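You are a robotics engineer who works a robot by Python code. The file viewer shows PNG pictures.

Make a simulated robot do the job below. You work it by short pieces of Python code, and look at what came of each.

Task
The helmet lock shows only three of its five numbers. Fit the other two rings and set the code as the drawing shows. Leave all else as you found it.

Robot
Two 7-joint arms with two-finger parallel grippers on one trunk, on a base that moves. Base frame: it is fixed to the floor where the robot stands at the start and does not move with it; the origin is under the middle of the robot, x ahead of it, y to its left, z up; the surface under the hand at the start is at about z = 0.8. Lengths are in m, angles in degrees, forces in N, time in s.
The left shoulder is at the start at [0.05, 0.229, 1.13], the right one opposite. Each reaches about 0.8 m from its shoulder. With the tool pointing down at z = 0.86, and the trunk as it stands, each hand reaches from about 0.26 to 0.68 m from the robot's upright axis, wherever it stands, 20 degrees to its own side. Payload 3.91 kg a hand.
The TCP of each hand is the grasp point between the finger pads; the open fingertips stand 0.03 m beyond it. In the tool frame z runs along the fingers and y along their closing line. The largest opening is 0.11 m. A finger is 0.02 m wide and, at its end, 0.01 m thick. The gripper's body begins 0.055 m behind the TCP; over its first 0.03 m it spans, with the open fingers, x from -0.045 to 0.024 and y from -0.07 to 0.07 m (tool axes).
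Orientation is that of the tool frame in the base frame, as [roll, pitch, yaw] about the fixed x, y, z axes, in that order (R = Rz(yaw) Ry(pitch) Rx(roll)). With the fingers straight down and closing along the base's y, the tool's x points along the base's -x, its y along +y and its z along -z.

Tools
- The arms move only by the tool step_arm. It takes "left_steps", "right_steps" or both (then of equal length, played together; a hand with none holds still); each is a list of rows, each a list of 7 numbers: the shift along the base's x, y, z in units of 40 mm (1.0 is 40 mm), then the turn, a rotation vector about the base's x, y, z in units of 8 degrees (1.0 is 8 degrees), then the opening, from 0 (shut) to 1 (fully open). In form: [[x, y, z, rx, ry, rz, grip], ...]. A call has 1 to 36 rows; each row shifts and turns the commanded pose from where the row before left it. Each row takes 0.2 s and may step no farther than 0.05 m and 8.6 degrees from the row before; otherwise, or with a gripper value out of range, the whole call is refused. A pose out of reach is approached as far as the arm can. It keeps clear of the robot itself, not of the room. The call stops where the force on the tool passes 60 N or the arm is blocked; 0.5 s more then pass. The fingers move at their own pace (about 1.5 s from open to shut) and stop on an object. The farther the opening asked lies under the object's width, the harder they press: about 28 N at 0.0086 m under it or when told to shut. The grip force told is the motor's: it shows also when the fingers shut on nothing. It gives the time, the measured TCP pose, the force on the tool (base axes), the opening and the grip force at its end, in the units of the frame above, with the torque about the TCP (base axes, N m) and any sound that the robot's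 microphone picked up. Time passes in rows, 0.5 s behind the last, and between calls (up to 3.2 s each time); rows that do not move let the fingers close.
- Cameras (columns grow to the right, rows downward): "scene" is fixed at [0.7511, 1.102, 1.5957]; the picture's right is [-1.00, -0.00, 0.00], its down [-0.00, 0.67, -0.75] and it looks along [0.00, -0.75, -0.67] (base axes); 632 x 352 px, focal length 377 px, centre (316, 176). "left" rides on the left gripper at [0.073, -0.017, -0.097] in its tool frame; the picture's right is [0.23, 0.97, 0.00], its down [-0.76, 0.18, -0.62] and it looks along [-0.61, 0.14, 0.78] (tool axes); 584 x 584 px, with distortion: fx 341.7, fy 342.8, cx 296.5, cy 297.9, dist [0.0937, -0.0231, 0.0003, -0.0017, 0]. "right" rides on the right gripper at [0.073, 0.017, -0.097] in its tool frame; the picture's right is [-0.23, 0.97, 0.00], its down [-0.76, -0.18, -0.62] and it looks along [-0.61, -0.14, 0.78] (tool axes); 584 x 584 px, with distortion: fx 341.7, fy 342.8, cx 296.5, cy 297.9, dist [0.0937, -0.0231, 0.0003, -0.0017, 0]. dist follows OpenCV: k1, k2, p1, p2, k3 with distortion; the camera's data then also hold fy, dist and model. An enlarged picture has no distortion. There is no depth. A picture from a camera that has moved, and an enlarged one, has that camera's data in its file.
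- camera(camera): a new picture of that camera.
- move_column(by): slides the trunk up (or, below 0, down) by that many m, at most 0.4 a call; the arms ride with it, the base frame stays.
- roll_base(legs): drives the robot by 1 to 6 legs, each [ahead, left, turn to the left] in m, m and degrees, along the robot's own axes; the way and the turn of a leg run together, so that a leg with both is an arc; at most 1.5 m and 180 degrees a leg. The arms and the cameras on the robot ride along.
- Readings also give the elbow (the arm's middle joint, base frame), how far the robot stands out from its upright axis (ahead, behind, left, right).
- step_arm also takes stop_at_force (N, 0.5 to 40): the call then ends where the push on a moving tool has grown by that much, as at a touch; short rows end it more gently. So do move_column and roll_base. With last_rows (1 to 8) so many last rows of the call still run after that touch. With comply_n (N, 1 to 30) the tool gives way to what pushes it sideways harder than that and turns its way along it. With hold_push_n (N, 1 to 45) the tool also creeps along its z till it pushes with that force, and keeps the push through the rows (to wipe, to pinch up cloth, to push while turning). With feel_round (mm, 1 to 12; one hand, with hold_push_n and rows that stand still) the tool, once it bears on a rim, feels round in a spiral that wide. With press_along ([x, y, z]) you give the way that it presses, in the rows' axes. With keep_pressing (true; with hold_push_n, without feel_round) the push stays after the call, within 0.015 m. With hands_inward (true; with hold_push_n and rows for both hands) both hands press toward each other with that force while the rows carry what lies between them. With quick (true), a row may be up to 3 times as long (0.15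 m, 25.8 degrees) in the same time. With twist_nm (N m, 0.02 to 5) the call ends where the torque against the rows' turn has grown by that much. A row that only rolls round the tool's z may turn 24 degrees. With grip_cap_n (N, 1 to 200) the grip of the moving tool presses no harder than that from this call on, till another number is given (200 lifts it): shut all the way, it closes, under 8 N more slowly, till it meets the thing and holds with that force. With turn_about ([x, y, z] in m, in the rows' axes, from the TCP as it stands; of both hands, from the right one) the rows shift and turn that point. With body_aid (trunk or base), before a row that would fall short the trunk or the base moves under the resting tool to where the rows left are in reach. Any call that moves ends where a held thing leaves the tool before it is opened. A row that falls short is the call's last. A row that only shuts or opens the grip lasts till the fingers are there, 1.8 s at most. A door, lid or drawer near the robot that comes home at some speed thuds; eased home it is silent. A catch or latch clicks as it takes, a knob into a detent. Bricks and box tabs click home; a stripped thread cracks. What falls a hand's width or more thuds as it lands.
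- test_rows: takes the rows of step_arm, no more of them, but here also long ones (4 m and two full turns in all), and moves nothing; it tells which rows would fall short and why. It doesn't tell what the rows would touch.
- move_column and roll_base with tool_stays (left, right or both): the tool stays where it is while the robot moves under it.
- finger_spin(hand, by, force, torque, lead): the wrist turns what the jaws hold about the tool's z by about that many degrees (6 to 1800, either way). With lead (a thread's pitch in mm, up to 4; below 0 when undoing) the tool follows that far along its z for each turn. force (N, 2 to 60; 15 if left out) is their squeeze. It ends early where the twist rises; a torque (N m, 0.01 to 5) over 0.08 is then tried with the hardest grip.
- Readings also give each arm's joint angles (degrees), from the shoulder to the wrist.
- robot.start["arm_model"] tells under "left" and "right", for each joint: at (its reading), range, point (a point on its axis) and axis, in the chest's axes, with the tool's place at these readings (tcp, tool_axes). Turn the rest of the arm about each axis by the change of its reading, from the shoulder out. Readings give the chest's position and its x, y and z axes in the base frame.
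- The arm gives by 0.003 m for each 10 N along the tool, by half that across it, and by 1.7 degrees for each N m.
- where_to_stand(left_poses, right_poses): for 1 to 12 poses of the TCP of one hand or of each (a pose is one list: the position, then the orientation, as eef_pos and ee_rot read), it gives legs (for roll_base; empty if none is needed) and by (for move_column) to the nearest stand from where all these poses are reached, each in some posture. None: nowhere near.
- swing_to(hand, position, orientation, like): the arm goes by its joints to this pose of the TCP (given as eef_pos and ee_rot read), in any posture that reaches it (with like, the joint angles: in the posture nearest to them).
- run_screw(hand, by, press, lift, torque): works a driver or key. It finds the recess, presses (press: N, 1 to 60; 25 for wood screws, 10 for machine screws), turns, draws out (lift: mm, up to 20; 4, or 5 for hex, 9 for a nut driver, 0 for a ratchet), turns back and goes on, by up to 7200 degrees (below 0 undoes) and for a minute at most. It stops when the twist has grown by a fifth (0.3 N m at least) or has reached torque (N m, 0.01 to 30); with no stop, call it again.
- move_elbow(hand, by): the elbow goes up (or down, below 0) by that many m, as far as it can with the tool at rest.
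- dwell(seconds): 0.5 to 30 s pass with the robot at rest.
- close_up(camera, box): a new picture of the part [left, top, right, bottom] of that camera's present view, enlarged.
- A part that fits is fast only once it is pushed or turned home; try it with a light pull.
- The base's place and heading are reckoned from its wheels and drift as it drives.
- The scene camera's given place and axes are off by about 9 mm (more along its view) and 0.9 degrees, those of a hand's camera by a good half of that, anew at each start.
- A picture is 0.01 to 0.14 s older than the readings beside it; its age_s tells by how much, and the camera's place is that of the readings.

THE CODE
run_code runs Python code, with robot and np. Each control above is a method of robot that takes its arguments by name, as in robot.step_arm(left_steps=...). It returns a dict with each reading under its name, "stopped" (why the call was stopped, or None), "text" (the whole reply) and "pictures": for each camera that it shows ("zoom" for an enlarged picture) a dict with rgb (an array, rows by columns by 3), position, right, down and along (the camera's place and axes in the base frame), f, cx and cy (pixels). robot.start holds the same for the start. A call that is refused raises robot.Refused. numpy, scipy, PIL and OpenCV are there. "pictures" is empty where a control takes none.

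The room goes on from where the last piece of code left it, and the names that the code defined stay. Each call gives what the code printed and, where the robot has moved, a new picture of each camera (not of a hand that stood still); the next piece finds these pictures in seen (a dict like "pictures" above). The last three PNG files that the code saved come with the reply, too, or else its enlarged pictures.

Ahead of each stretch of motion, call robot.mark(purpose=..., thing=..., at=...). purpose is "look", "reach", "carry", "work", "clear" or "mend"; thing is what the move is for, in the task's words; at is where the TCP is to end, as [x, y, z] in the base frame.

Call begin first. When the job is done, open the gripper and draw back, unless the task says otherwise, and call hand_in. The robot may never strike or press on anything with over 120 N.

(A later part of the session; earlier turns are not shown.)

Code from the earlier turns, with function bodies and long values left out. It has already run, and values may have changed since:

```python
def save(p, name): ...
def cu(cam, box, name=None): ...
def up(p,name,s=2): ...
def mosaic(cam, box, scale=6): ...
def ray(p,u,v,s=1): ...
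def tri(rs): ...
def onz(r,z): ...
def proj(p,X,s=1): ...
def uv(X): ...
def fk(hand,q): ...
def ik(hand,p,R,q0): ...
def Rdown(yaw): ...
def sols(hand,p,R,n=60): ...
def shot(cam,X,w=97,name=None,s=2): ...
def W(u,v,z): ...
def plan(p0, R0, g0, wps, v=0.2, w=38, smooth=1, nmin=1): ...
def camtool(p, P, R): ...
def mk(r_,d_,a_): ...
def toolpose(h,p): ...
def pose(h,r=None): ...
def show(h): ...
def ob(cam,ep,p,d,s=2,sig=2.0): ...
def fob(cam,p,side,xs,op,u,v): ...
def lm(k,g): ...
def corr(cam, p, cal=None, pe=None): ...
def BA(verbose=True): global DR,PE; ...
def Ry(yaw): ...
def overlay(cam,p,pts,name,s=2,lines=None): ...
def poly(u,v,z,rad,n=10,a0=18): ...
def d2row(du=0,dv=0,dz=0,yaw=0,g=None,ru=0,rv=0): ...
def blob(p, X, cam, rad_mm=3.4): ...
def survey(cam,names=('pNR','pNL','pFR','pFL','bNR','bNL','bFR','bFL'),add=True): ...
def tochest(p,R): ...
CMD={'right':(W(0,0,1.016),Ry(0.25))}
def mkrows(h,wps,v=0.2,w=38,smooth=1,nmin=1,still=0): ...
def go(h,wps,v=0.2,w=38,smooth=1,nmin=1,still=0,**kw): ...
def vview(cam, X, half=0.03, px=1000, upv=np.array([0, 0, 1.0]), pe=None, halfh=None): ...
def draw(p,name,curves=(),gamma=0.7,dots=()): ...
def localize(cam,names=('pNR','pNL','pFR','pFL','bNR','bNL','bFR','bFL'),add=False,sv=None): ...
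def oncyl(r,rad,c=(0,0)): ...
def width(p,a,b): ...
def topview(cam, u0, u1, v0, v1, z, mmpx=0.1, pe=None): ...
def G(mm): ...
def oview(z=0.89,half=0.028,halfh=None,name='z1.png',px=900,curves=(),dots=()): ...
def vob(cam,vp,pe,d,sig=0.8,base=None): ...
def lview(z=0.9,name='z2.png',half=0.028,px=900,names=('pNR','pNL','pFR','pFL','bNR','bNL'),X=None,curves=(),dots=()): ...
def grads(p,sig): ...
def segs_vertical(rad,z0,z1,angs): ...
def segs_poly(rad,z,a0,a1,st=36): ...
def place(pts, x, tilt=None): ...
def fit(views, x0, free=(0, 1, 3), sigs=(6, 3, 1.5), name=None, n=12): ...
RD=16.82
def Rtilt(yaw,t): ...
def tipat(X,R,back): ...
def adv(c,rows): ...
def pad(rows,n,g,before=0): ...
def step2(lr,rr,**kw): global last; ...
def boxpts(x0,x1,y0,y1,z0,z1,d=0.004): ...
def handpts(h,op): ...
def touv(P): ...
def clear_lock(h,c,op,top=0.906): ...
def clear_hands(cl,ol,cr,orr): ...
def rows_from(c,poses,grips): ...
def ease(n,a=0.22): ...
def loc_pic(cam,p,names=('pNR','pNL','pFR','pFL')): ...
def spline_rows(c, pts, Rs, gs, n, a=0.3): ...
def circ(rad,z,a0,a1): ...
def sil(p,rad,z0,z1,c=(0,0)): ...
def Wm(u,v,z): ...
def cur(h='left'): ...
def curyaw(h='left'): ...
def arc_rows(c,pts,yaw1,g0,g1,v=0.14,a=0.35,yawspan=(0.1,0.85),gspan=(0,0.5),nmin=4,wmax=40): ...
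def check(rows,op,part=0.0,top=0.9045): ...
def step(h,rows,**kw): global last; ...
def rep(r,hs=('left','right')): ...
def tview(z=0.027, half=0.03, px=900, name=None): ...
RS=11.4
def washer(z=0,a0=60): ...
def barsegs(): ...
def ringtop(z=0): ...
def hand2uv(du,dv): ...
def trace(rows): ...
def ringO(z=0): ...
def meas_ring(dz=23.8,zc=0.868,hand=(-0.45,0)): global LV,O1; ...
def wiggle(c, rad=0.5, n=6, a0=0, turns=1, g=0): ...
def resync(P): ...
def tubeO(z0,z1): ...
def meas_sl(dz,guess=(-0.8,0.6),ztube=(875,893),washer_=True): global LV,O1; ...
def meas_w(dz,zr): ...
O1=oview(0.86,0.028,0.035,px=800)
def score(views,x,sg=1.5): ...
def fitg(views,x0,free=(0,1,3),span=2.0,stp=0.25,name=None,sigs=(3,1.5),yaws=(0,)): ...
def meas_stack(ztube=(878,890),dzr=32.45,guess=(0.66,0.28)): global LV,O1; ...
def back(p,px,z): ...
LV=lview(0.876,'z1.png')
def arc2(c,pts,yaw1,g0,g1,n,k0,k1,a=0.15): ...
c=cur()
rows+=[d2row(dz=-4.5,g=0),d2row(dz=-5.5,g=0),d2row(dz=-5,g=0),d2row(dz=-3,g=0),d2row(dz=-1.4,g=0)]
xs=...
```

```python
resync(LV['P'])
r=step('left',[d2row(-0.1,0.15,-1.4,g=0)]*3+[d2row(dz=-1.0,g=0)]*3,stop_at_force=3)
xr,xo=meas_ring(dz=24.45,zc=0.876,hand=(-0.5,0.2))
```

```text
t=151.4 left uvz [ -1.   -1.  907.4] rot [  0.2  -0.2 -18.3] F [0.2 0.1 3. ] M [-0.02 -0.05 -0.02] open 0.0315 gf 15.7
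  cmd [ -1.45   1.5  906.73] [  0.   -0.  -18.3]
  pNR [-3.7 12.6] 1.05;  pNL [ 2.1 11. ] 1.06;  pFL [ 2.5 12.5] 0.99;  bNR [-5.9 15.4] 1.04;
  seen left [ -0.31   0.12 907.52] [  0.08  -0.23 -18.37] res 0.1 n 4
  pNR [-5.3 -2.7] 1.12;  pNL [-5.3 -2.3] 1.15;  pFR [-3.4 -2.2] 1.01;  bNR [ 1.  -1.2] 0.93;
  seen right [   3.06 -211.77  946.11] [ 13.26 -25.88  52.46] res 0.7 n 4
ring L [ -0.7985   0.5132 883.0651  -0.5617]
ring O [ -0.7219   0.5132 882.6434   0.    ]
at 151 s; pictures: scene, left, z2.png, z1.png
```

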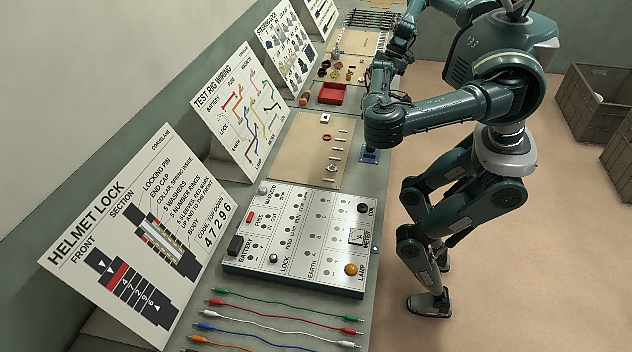

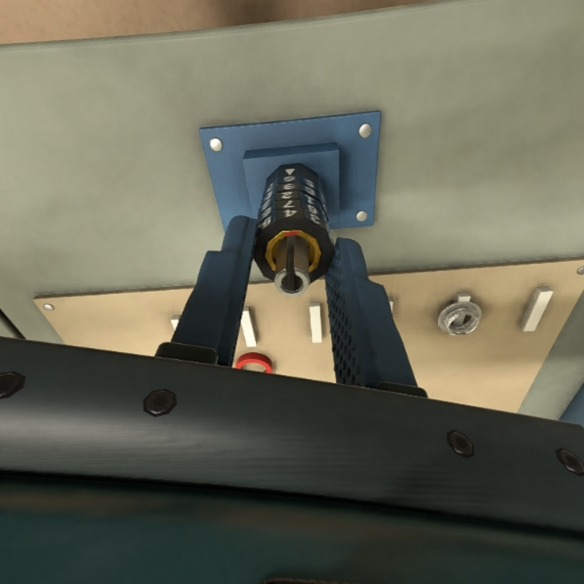

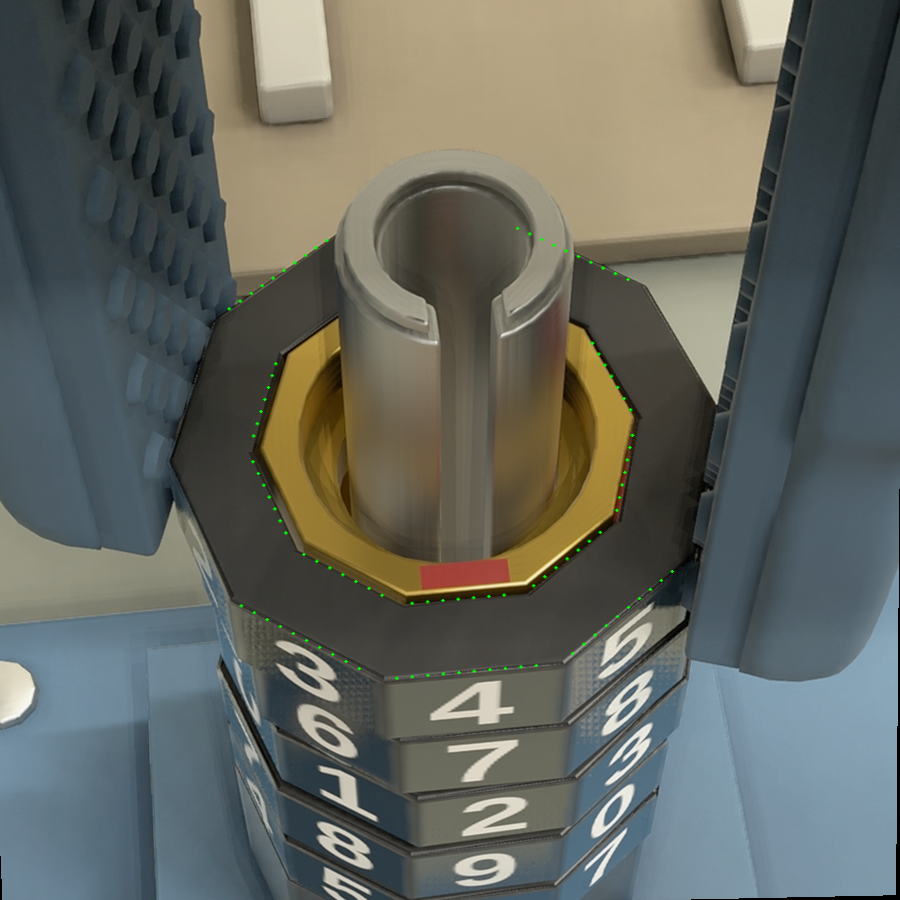

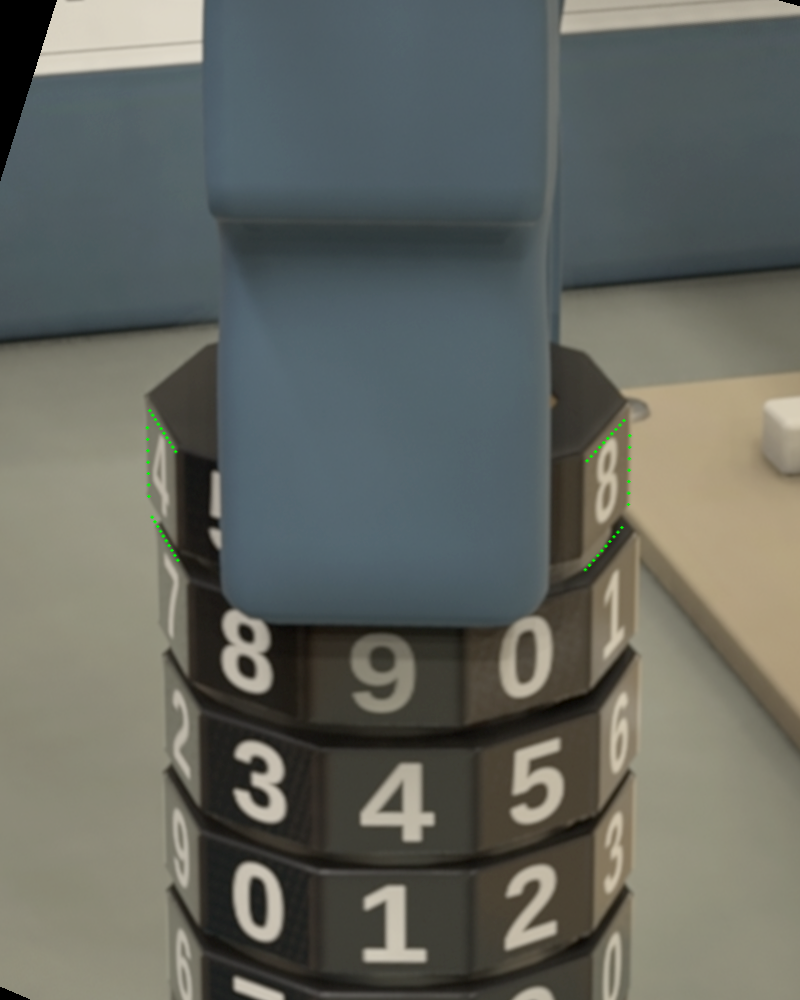

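```python
robot.mark(purpose='clear',thing='top number ring',at=list(Wm(-1.2,1.2,907.5)))
r=step('left',[d2row(0.25,-0.3,0.8,g=G(33)),d2row(g=G(38)),d2row(g=G(43))])
LV=lview(0.876,'z1.png')
R1x=fit([(LV,segs_poly(RD,0,54,306)+segs_poly(11.85,0,54,306))],[-0.6,0.3,883.3,0],free=(0,1,2,3),name='z1.png',sigs=(3,1.5)); print('R1',R1x)
robot.mark(purpose='reach',thing='top washer with the spring',at=list(Wm(107,111.8,839.5)))
c=cur()
rows=arc_rows(CMD['left'],[(c[0],c[1],945),(14,15,950),(104,108,900),(107,111.8,850)],-18,G(43),G(42))
m=check(rows,0.043); trace(rows)
if m.min()>3:
    r=step('left',rows)
    T=tview(0.037,name='z2.png')
    xw=fitg([(T,washer(0,50))],[-0.4,0,900-(850-838.2)-26.2,0],free=(0,1),span=3,name='z2.png'); print(xw)
```

```text
t=152.4 left uvz [ -1.2  -0.9 907.1] rot [  0.2  -0.2 -18.3] F [ 0.2  0.7 -0.5] M [-0.01  0.03  0.02] open 0.0433 gf 0.1
  cmd [ -1.2    1.2  907.53] [  0.   -0.  -18.3]
  pNR [-5. 12.] 1.05;  pNL [ 1.2 10.5] 1.06;  pFL [ 1.7 11.9] 1.01;  bNR [-7.2 15.2] 1.05;
  seen left [ -0.39   0.12 907.25] [  0.05  -0.22 -18.36] res 0.2 n 4
R1 [ -0.9805   0.4696 883.9556  -0.3492]
clear lock,stand,bench,panel,hands,part [ 3.6 61.6 15.  57.2 96.8  9.7] rows 13
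[[-1, 1, 911], [-1, 1, 920], [-1, 1, 935], [10, 11, 948], [28, 30, 941], [47, 49, 932], [65, 67, 922], [82, 85, 910], [98, 102, 895], [105, 110, 877], [106, 111, 862], [107, 112, 853], [107, 112, 850]]
t=155.4 left uvz [107.8 109.2 849.8] rot [ -0.   -0.1 -17.7] F [-0.6 -0.1 -0.1] M [-0.   -0.04 -0.01] open 0.0429 gf 0.0
  cmd [107.  111.8 850. ] [  0.   0. -18.]
   score 0.26
[  0.0522   2.0263 862.       0.    ]
at 155 s; pictures: scene, left, z1.png, z2.png
```

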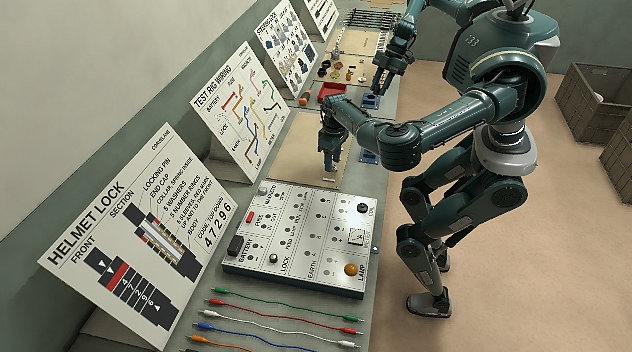

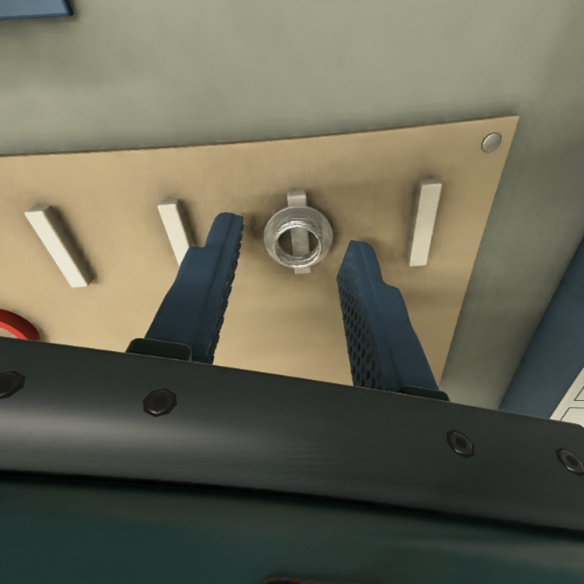

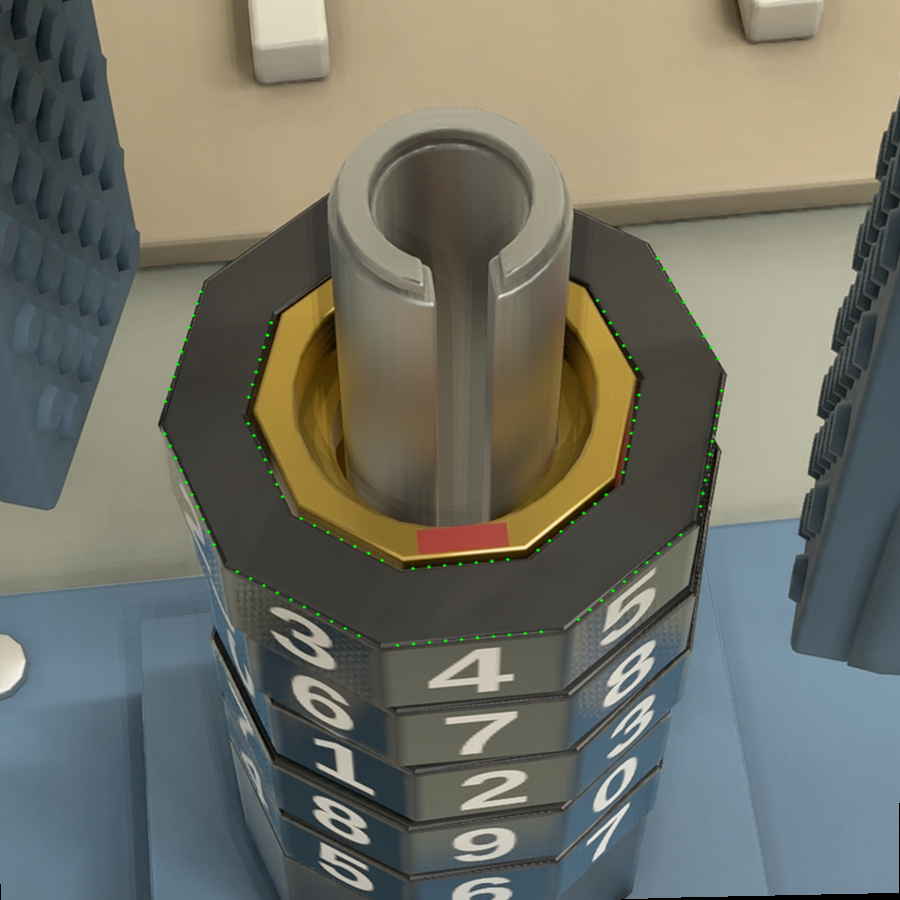

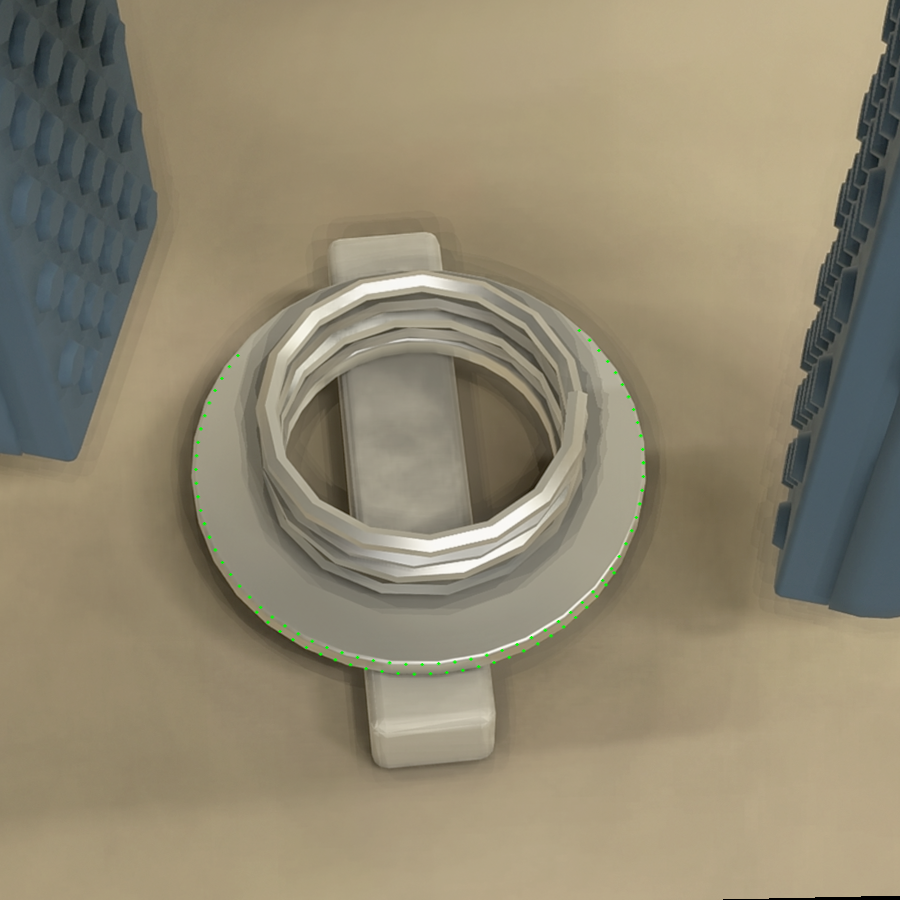

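```python
xw=fit([(T,washer(0,50))],xw,free=(0,1,2),sigs=(2,1.2)); print(xw)
zt=np.clip(xw[2],861.6,862.8)
dz=-(872.5-zt); print(dz)
rows=[d2row(0.2,1.1,dz*0.42,g=G(41)),d2row(0.1,0.8,dz*0.42,g=G(38)),d2row(dz=dz*0.16,g=G(35)),d2row(g=G(33))]
r=step('left',rows)
T=tview(0.027,name='z2.png')
xw=fitg([(T,washer(0,70)+circ(15,0,30,56)+circ(15,0,290,330))],[-0.3,0,872.5,0],free=(0,1,2),span=1.5,name='z2.png',sigs=(2,1.2)); print(xw)
```

```text
[ -0.5603   2.1595 863.3963   0.    ]
-9.700000000000045
t=156.5 left uvz [107.5 112.8 840.2] rot [ -0.   -0.1 -17.7] F [ 1.3 -0.4 -0.1] M [-0.03 -0.04  0.01] open 0.0343 gf 0.1
  cmd [107.3 113.7 840.3] [  0.   0. -18.]
   score 0.31
[ -0.4813  -0.3068 872.7594   0.    ]
at 157 s; pictures: scene, left, z2.png
```

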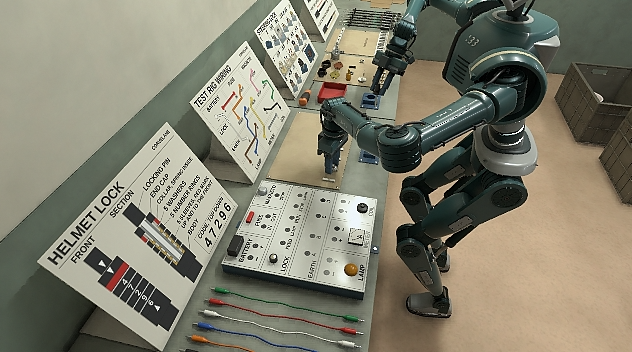

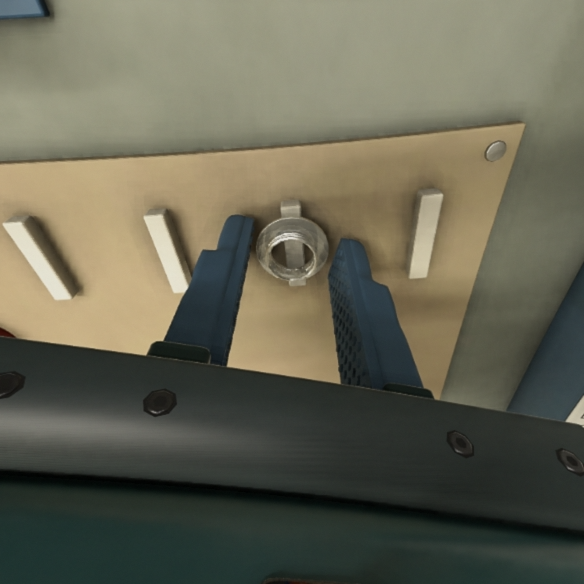

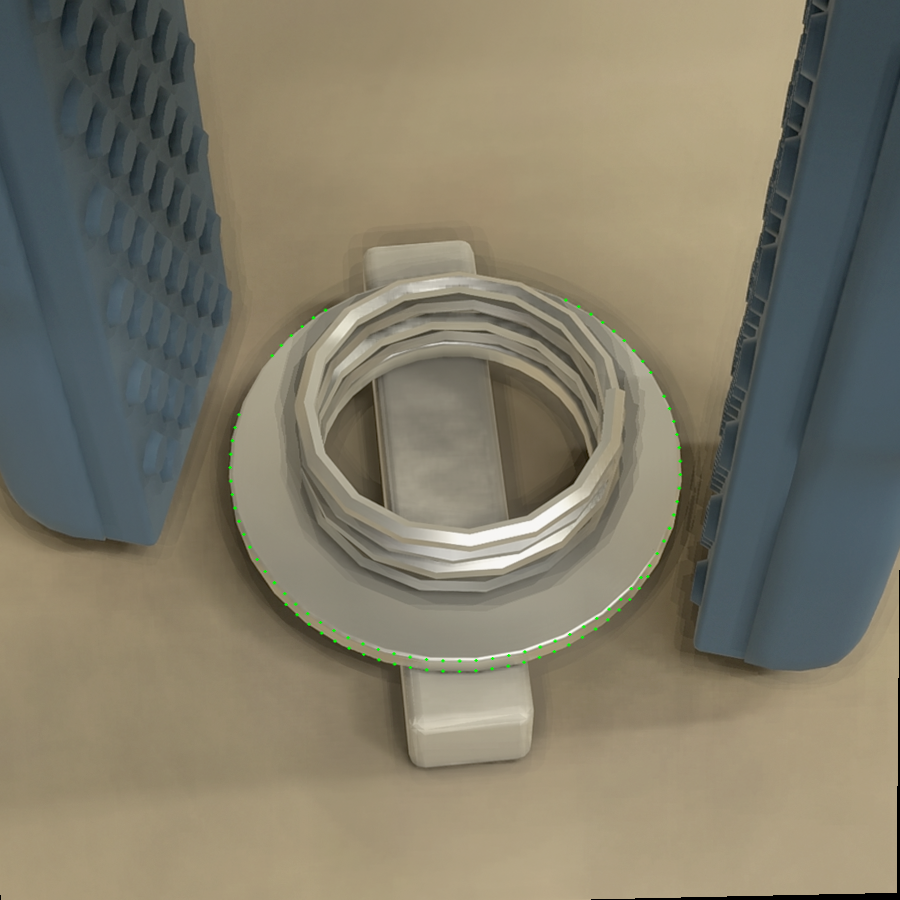

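```python
r=step('left',[d2row(g=G(31))]+[d2row(g=0)]*4,grip_cap_n=16)
T=tview(0.027,name='z2.png')
xw=fitg([(T,washer(0,108)+circ(15,0,30,56)+circ(15,0,290,330))],[-0.4,0,872.76,0],free=(0,1,2),span=1.0,name='z2.png',sigs=(2,1.2)); print(xw)
c=cur()
rows=arc_rows(CMD['left'],[(c[0],c[1],880),(70,72,948),(-1.4,0.7,956),(-1.4,0.7,938)],-18,0,0,v=0.11)
rows+=[d2row(dz=-3,g=0),d2row(dz=-4,g=0),d2row(dz=-3,g=0),d2row(dz=-1.5,g=0)]
m=check(rows,0.0284); trace(rows)
```

```text
t=157.9 left uvz [107.5 112.8 840.2] rot [ -0.   -0.1 -17.7] F [ 0.1  0.3 -0.1] M [-0.02 -0.01  0.02] open 0.0287 gf 16.2
  cmd [107.3 113.7 840.3] [  0.   0. -18.]
   score 0.29
[ -0.2412   0.1083 872.654    0.    ]
clear lock,stand,bench,panel,hands,part [ 0.  77.5  7.3 52.3 95.9 17.4] rows 20
[[107, 114, 842], [107, 114, 848], [107, 114, 858], [106, 112, 872], [101, 107, 888], [93, 97, 907], [83, 86, 923], [71, 73, 937], [56, 59, 946], [41, 43, 951], [25, 27, 953], [13, 15, 953], [3, 5, 952], [-1, 1, 946], [-1, 1, 940], [-1, 1, 938], [-1, 1, 935], [-1, 1, 931], [-1, 1, 928], [-1, 1, 926]]
at 158 s; pictures: scene, left, z2.png
```

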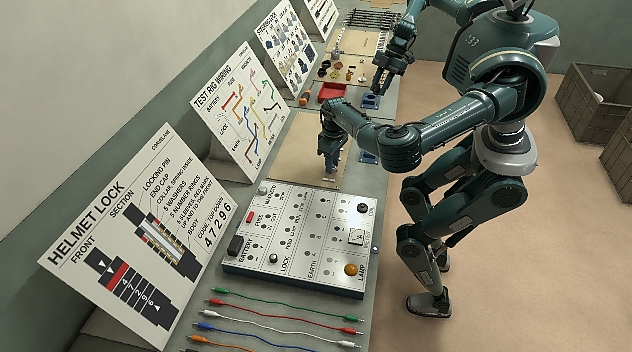

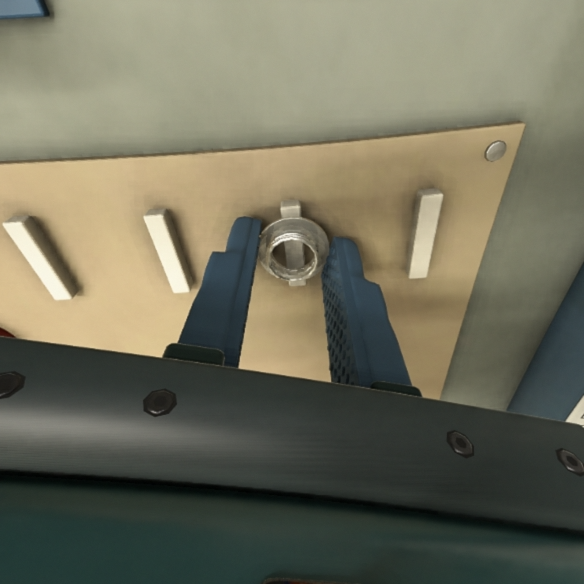

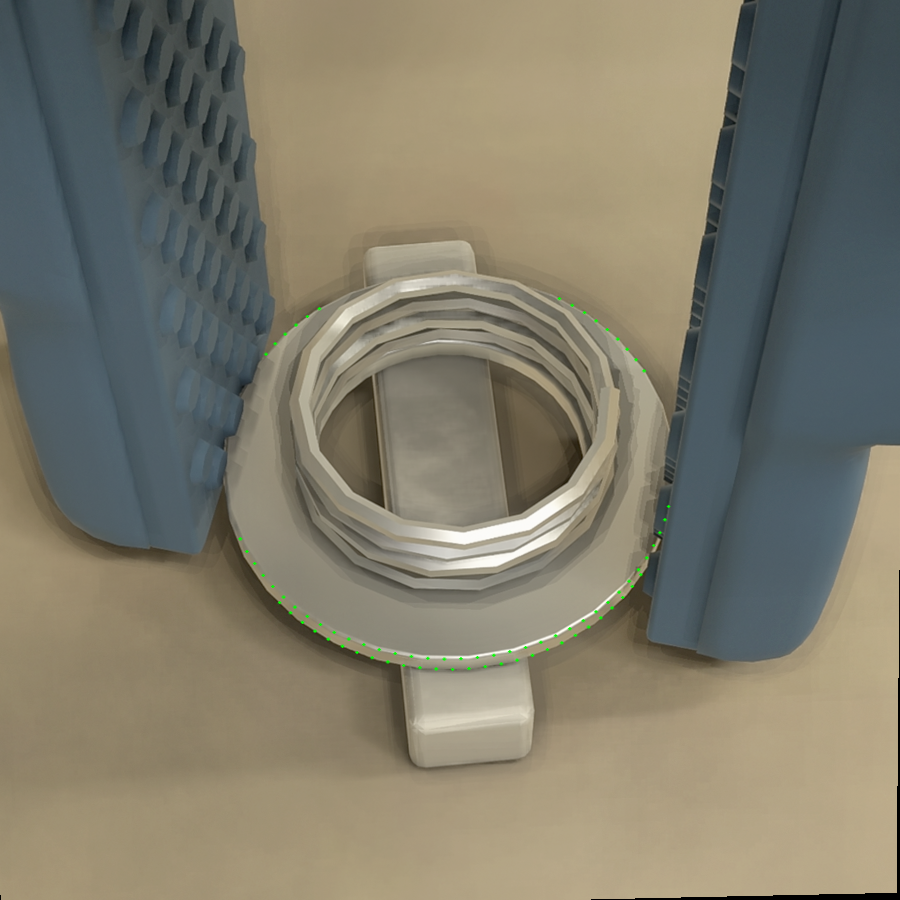

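```python
robot.mark(purpose='carry',thing='top washer with the spring onto the lock',at=list(Wm(-1.4,0.7,914)))
rows=rows[:-4]+[d2row(dz=-3,g=0),d2row(dz=-4.5,g=0),d2row(dz=-5,g=0),d2row(dz=-4.5,g=0),d2row(dz=-2.8,g=0),d2row(dz=-1.2,g=0)]
r=step('left',rows)
def meas_w1(dz=27.35):
    global LV,O1
    LV=lview(0.886,'z2.png'); O1=oview(0.88,0.028,0.035,px=800); h=uv(LV['P'])*1000
    xw=fit([(O1,circ(15,0,132,186)+circ(15,-1.5,168,198)+circ(15,0,318,372)+circ(15,-1.5,306,336))],[h[0]-0.24,h[1]+0.1,h[2]-dz+0.6,0],free=(0,2),sigs=(4,2,1.5),name='z1.png'); print('washer O',xw)
    xw2=fit([(LV,washer(0,108)+circ(15,0,40,60)+circ(15,0,280,320))],[h[0]-0.24,h[1]+0.1,h[2]-dz,0],free=(0,1),sigs=(3,1.5),name='z2.png'); print('washer L',xw2)
meas_w1()
```

```text
t=162.6 left uvz [ -0.2   0.4 917.1] rot [ -0.   -0.1 -17.7] F [-0.3  0.3 -0.7] M [-0.01  0.02  0.  ] open 0.0287 gf 16.3
  cmd [ -1.4   0.7 917. ] [  0.   0. -18.]
  pNR [14.9 13.8] 1.06;  pNL [15.4 14. ] 1.06;  pFL [13.3 12.4] 1.0;  bNL [13.6 11. ] 1.05;
  seen left [ -0.19  -0.23 916.04] [ -0.07  -0.25 -17.85] res 0.3 n 4
  pNR [-5.1 -3.6] 1.12;  pNL [-5.1 -3.1] 1.15;  pFR [-3.2 -3.1] 1.02;  bNR [ 1.1 -2.1] 0.93;
  seen right [   3.11 -211.76  946.06] [ 13.27 -25.87  52.46] res 0.7 n 4
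washer O [ -0.4521  -0.1266 889.7112   0.    ]
washer L [ -0.3556  -0.1492 888.6897   0.    ]
at 163 s; pictures: scene, left, z1.png, z2.png
```

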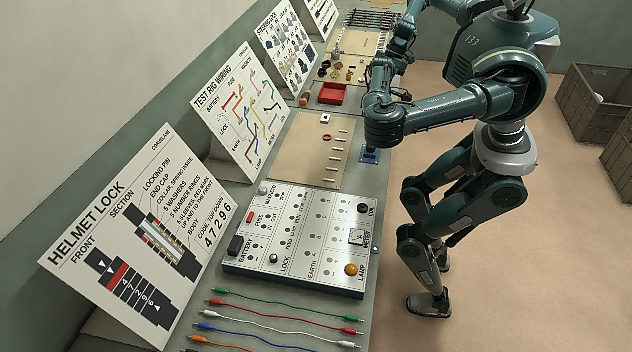

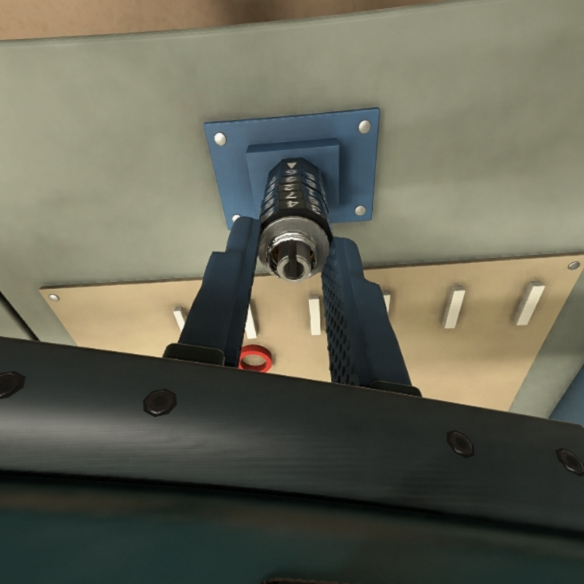

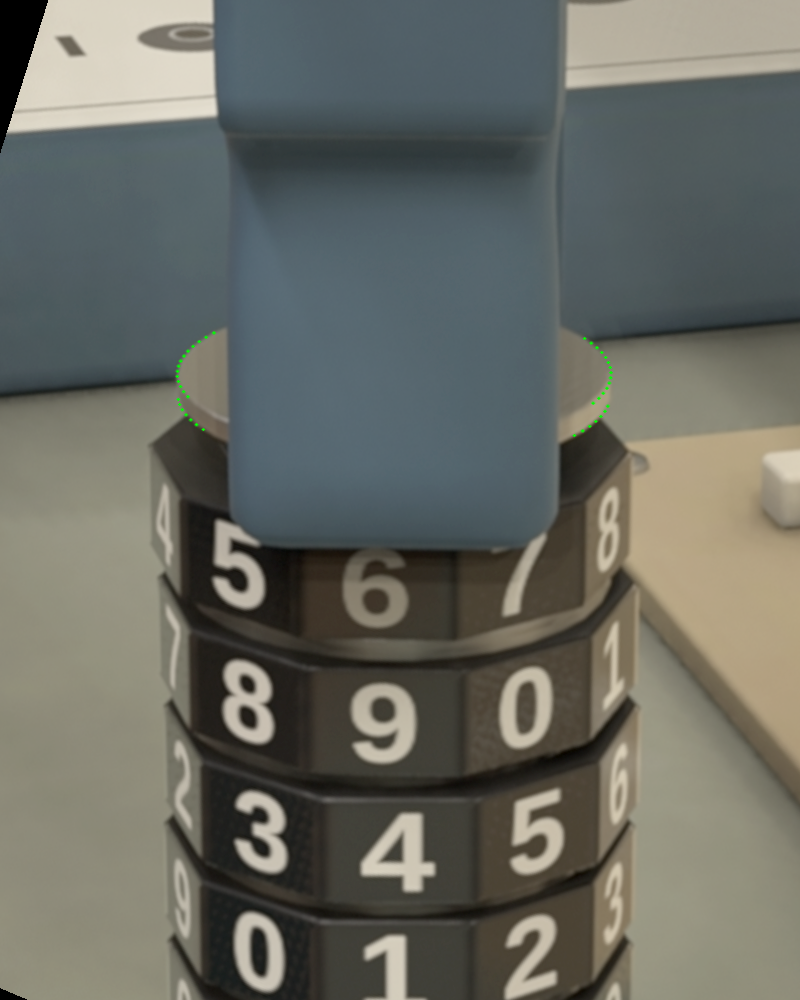

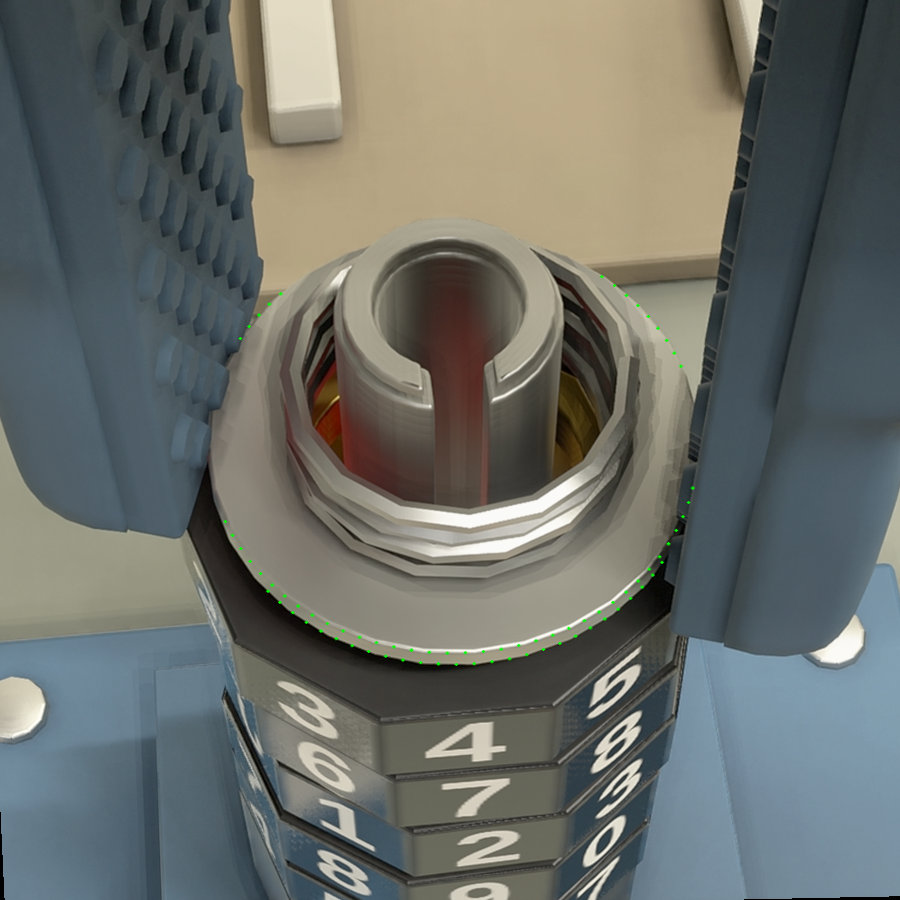

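```python
r=step('left',[d2row(-0.2,0.2,-1.1,g=0),d2row(-0.1,0.1,-1.0,g=0),d2row(dz=-0.8,g=0)],stop_at_force=2)
meas_w1()
```

```text
t=164.2 left uvz [ -0.8  -0.2 913.5] rot [ -0.   -0.1 -17.7] F [0.  0.  0.5] M [-0.03 -0.02 -0.01] open 0.0287 gf 16.2
  !! ["stopped in row 3 (left hand): the force on the tool changed by as much as was asked; the commanded pose now lies on the row's line, as far along as the tool got"]
  cmd [ -1.7    1.   914.45] [  0.   0. -18.]
  pNR [-2.2  1.2] 1.05;  pNL [ 3.5 -0.6] 1.06;  pFL [3.4 2.4] 0.99;  bNR [-4.2  6.2] 1.03;  bNL [10.9  2.1] 1.1;
  seen left [ -1.08  -0.62 914.05] [ -0.02  -0.18 -17.86] res 0.2 n 5
  pNR [-5.2 -3.3] 1.12;  pNL [-5.1 -2.8] 1.15;  pFR [-3.2 -2.8] 1.01;  bNR [ 1.1 -1.9] 0.93;
  seen right [   3.1  -211.75  946.04] [ 13.27 -25.86  52.46] res 0.7 n 4
washer O [ -1.4698  -0.5188 887.6921   0.    ]
washer L [ -1.2667  -0.5183 886.7043   0.    ]
at 164 s; pictures: scene, z1.png, z2.png
```

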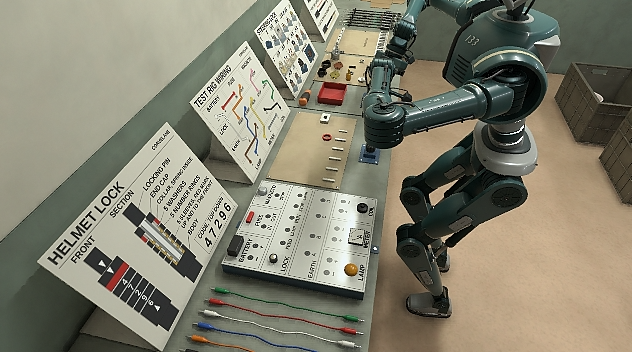

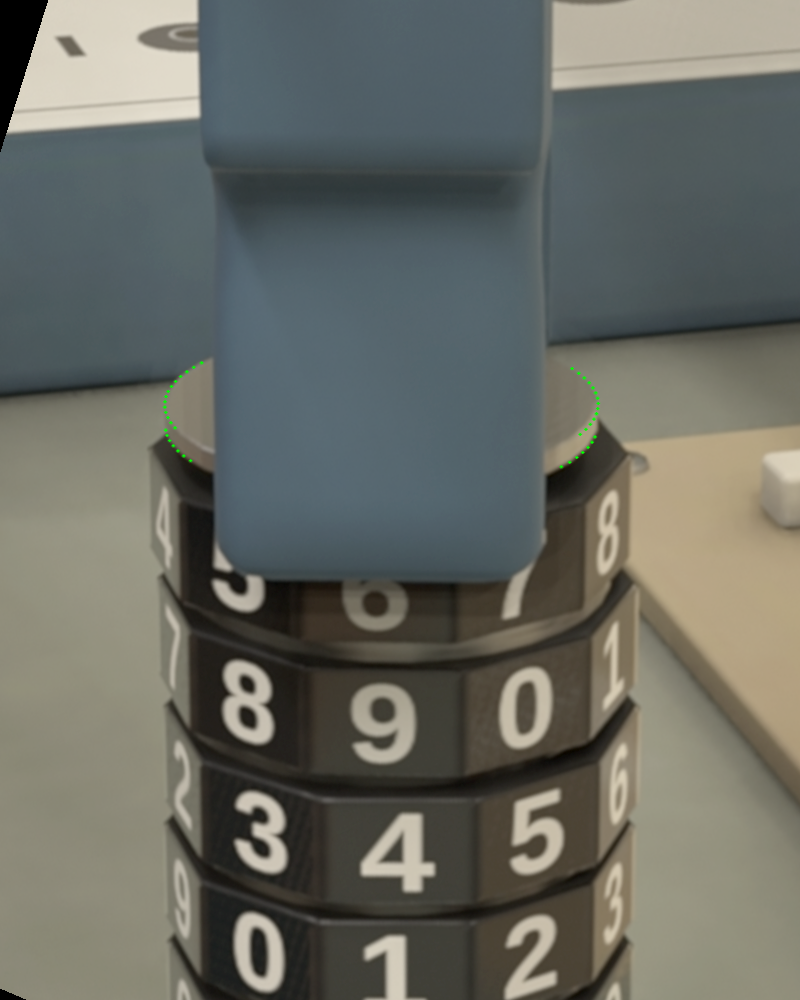

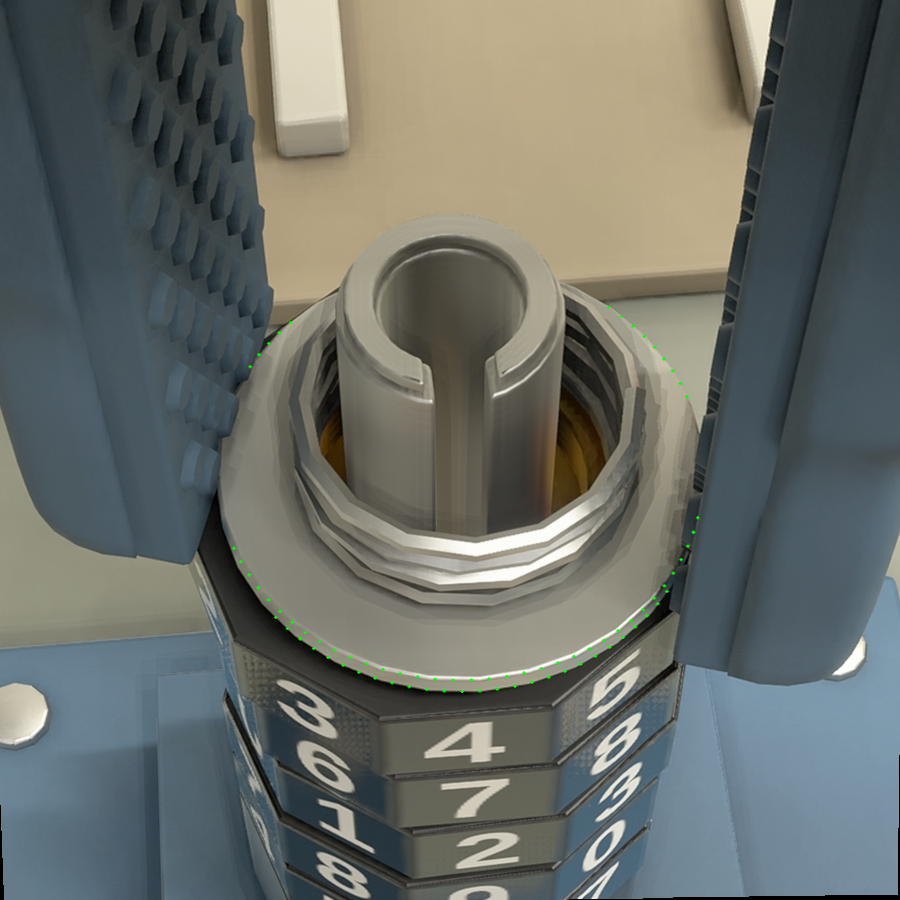

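```python
r=step('left',[d2row(0.5,0.75,0.15,g=0),d2row(g=0),d2row(g=G(31)),d2row(g=G(36)),d2row(g=G(43))])
LV=lview(0.886,'z2.png'); O1=oview(0.88,0.028,0.035,px=800)
W1x=fitg([(LV,washer(0,50))],[-0.7,0.3,884.9,0],free=(0,1),span=1.5,name='z2.png'); print('W1',W1x)
```

```text
t=165.3 left uvz [ -0.8   0.2 914.1] rot [ -0.   -0.1 -17.7] F [-0.5 -0.   0.9] M [ 0.04 -0.   -0.04] open 0.043 gf 0.0
  cmd [ -1.2    1.75 914.6 ] [  0.   0. -18.]
  pNR [0.6 2.5] 1.05;  pNL [-3.7  2.7] 1.04;  pFL [-2.8  0.4] 0.98;  bNR [ 5.  -1.8] 1.03;
  seen left [ -0.11   0.56 914.08] [ -0.06  -0.19 -17.85] res 0.1 n 4
  pNR [-4.7 -3.4] 1.12;  pNL [-4.9 -2.8] 1.14;  pFR [-2.9 -2.8] 1.01;  bNR [ 1.4 -2. ] 0.93;
  seen right [   3.14 -211.78  946.04] [ 13.27 -25.86  52.46] res 0.7 n 4
   score 0.41
W1 [ -0.5032   0.5918 884.9      0.    ]
at 165 s; pictures: scene, left, z1.png, z2.png
```

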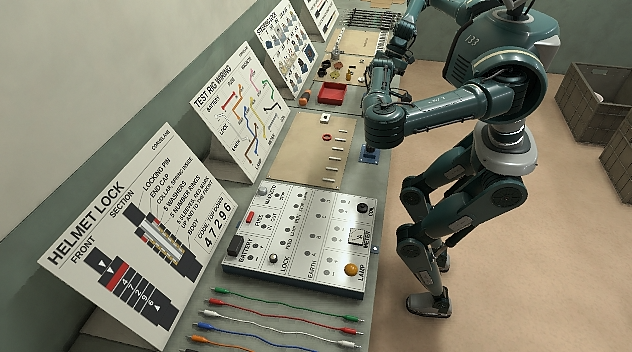

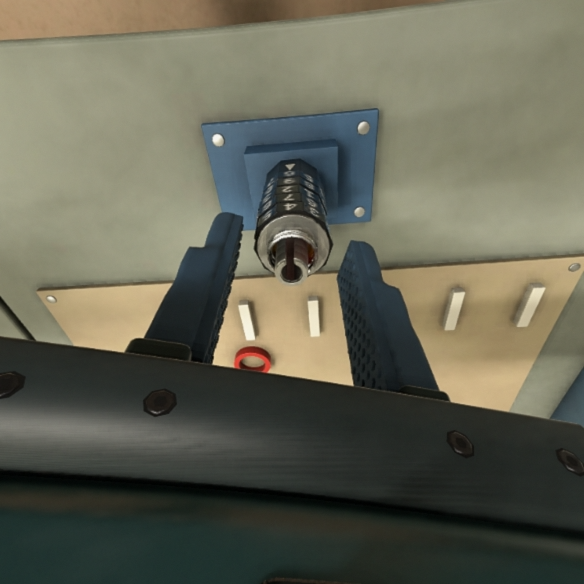

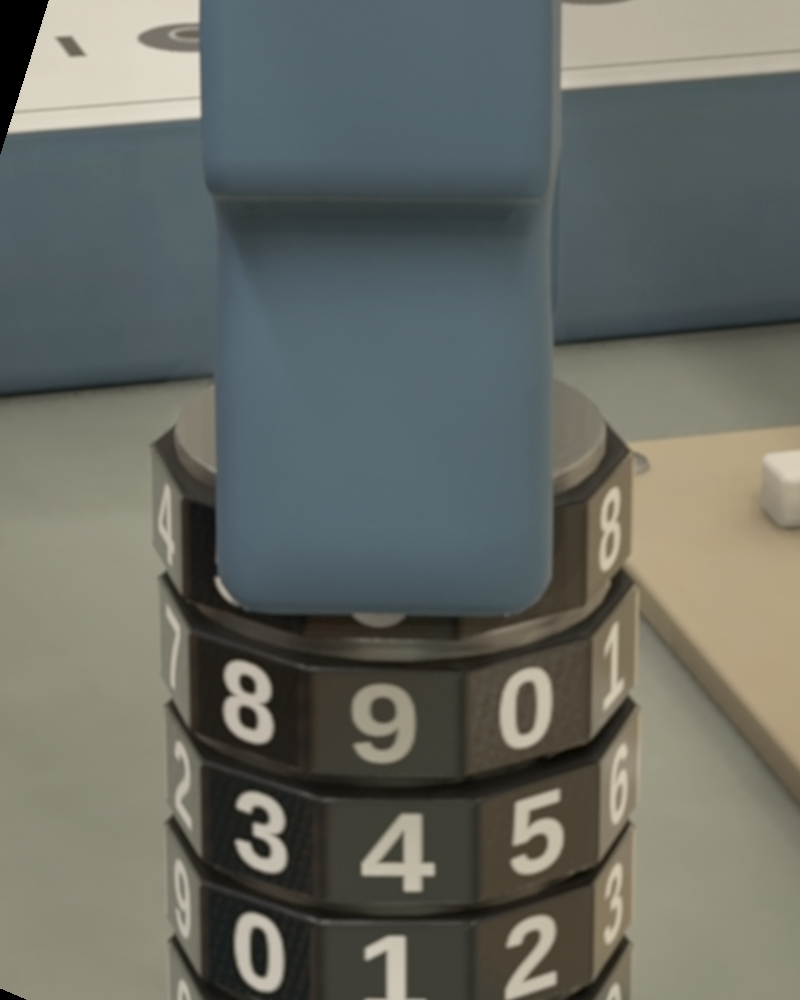

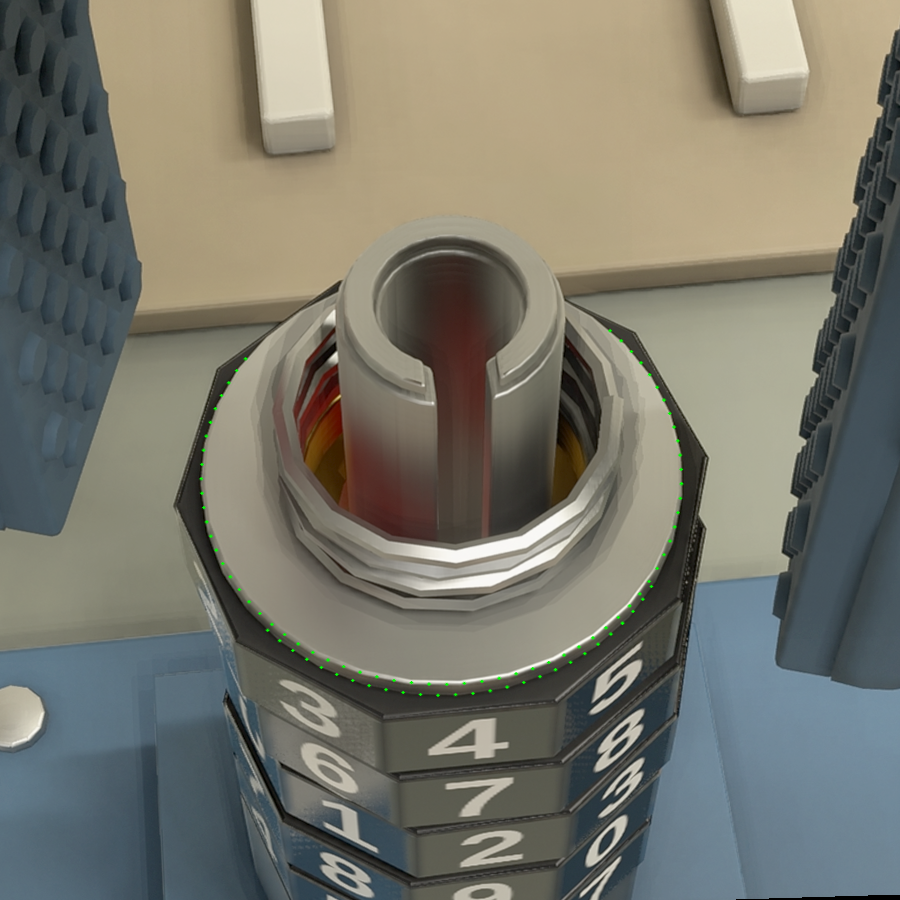

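```python
robot.mark(purpose='reach',thing='red collar',at=list(Wm(155,-50,836.5)))
c=cur()
rows=arc_rows(CMD['left'],[(c[0],c[1],946),(20,-5,950),(150,-48,900),(155,-50,848)],-18,G(43),G(44))
m=check(rows,0.043); trace(rows)
if m.min()>2:
    r=step('left',rows)
    T=tview(0.04,name='z2.png')
    COL=circ(16,8,0,360)+circ(11.5,8,0,360)+circ(16,0,126,234)
    xc=fitg([(T,COL)],[-0.4,0,856.5,0],free=(0,1,2),span=3,stp=0.4,name='z2.png'); print(xc)
    O1=oview(0.88,0.028,0.04,px=800)
```

```text
clear lock,stand,bench,panel,hands,part [  3.4  68.7  13.  178.7  97.   12.5] rows 13
[[-1, 2, 918], [-1, 2, 927], [1, 1, 942], [20, -5, 947], [45, -13, 940], [71, -22, 930], [96, -30, 921], [120, -38, 909], [142, -45, 894], [152, -49, 876], [154, -50, 860], [155, -50, 851], [155, -50, 848]]
t=168.3 left uvz [156.2 -51.3 846.5] rot [ -0.   -0.1 -17.7] F [-0.  -1.2 -0.2] M [-0.02 -0.02  0.02] open 0.043 gf 0.1
  cmd [155. -50. 848.] [  0.  -0. -18.]
   score 0.22
[  0.3095   1.8797 856.7443   0.    ]
  pNR [-5.3 -2.8] 1.12;  pNL [-5.3 -2.3] 1.15;  pFR [-3.3 -2.3] 1.02;  bNR [ 0.7 -1.3] 0.92;
  seen right [   3.18 -211.69  946.06] [ 13.27 -25.87  52.47] res 0.7 n 4
at 168 s; pictures: scene, left, z2.png, z1.png
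```

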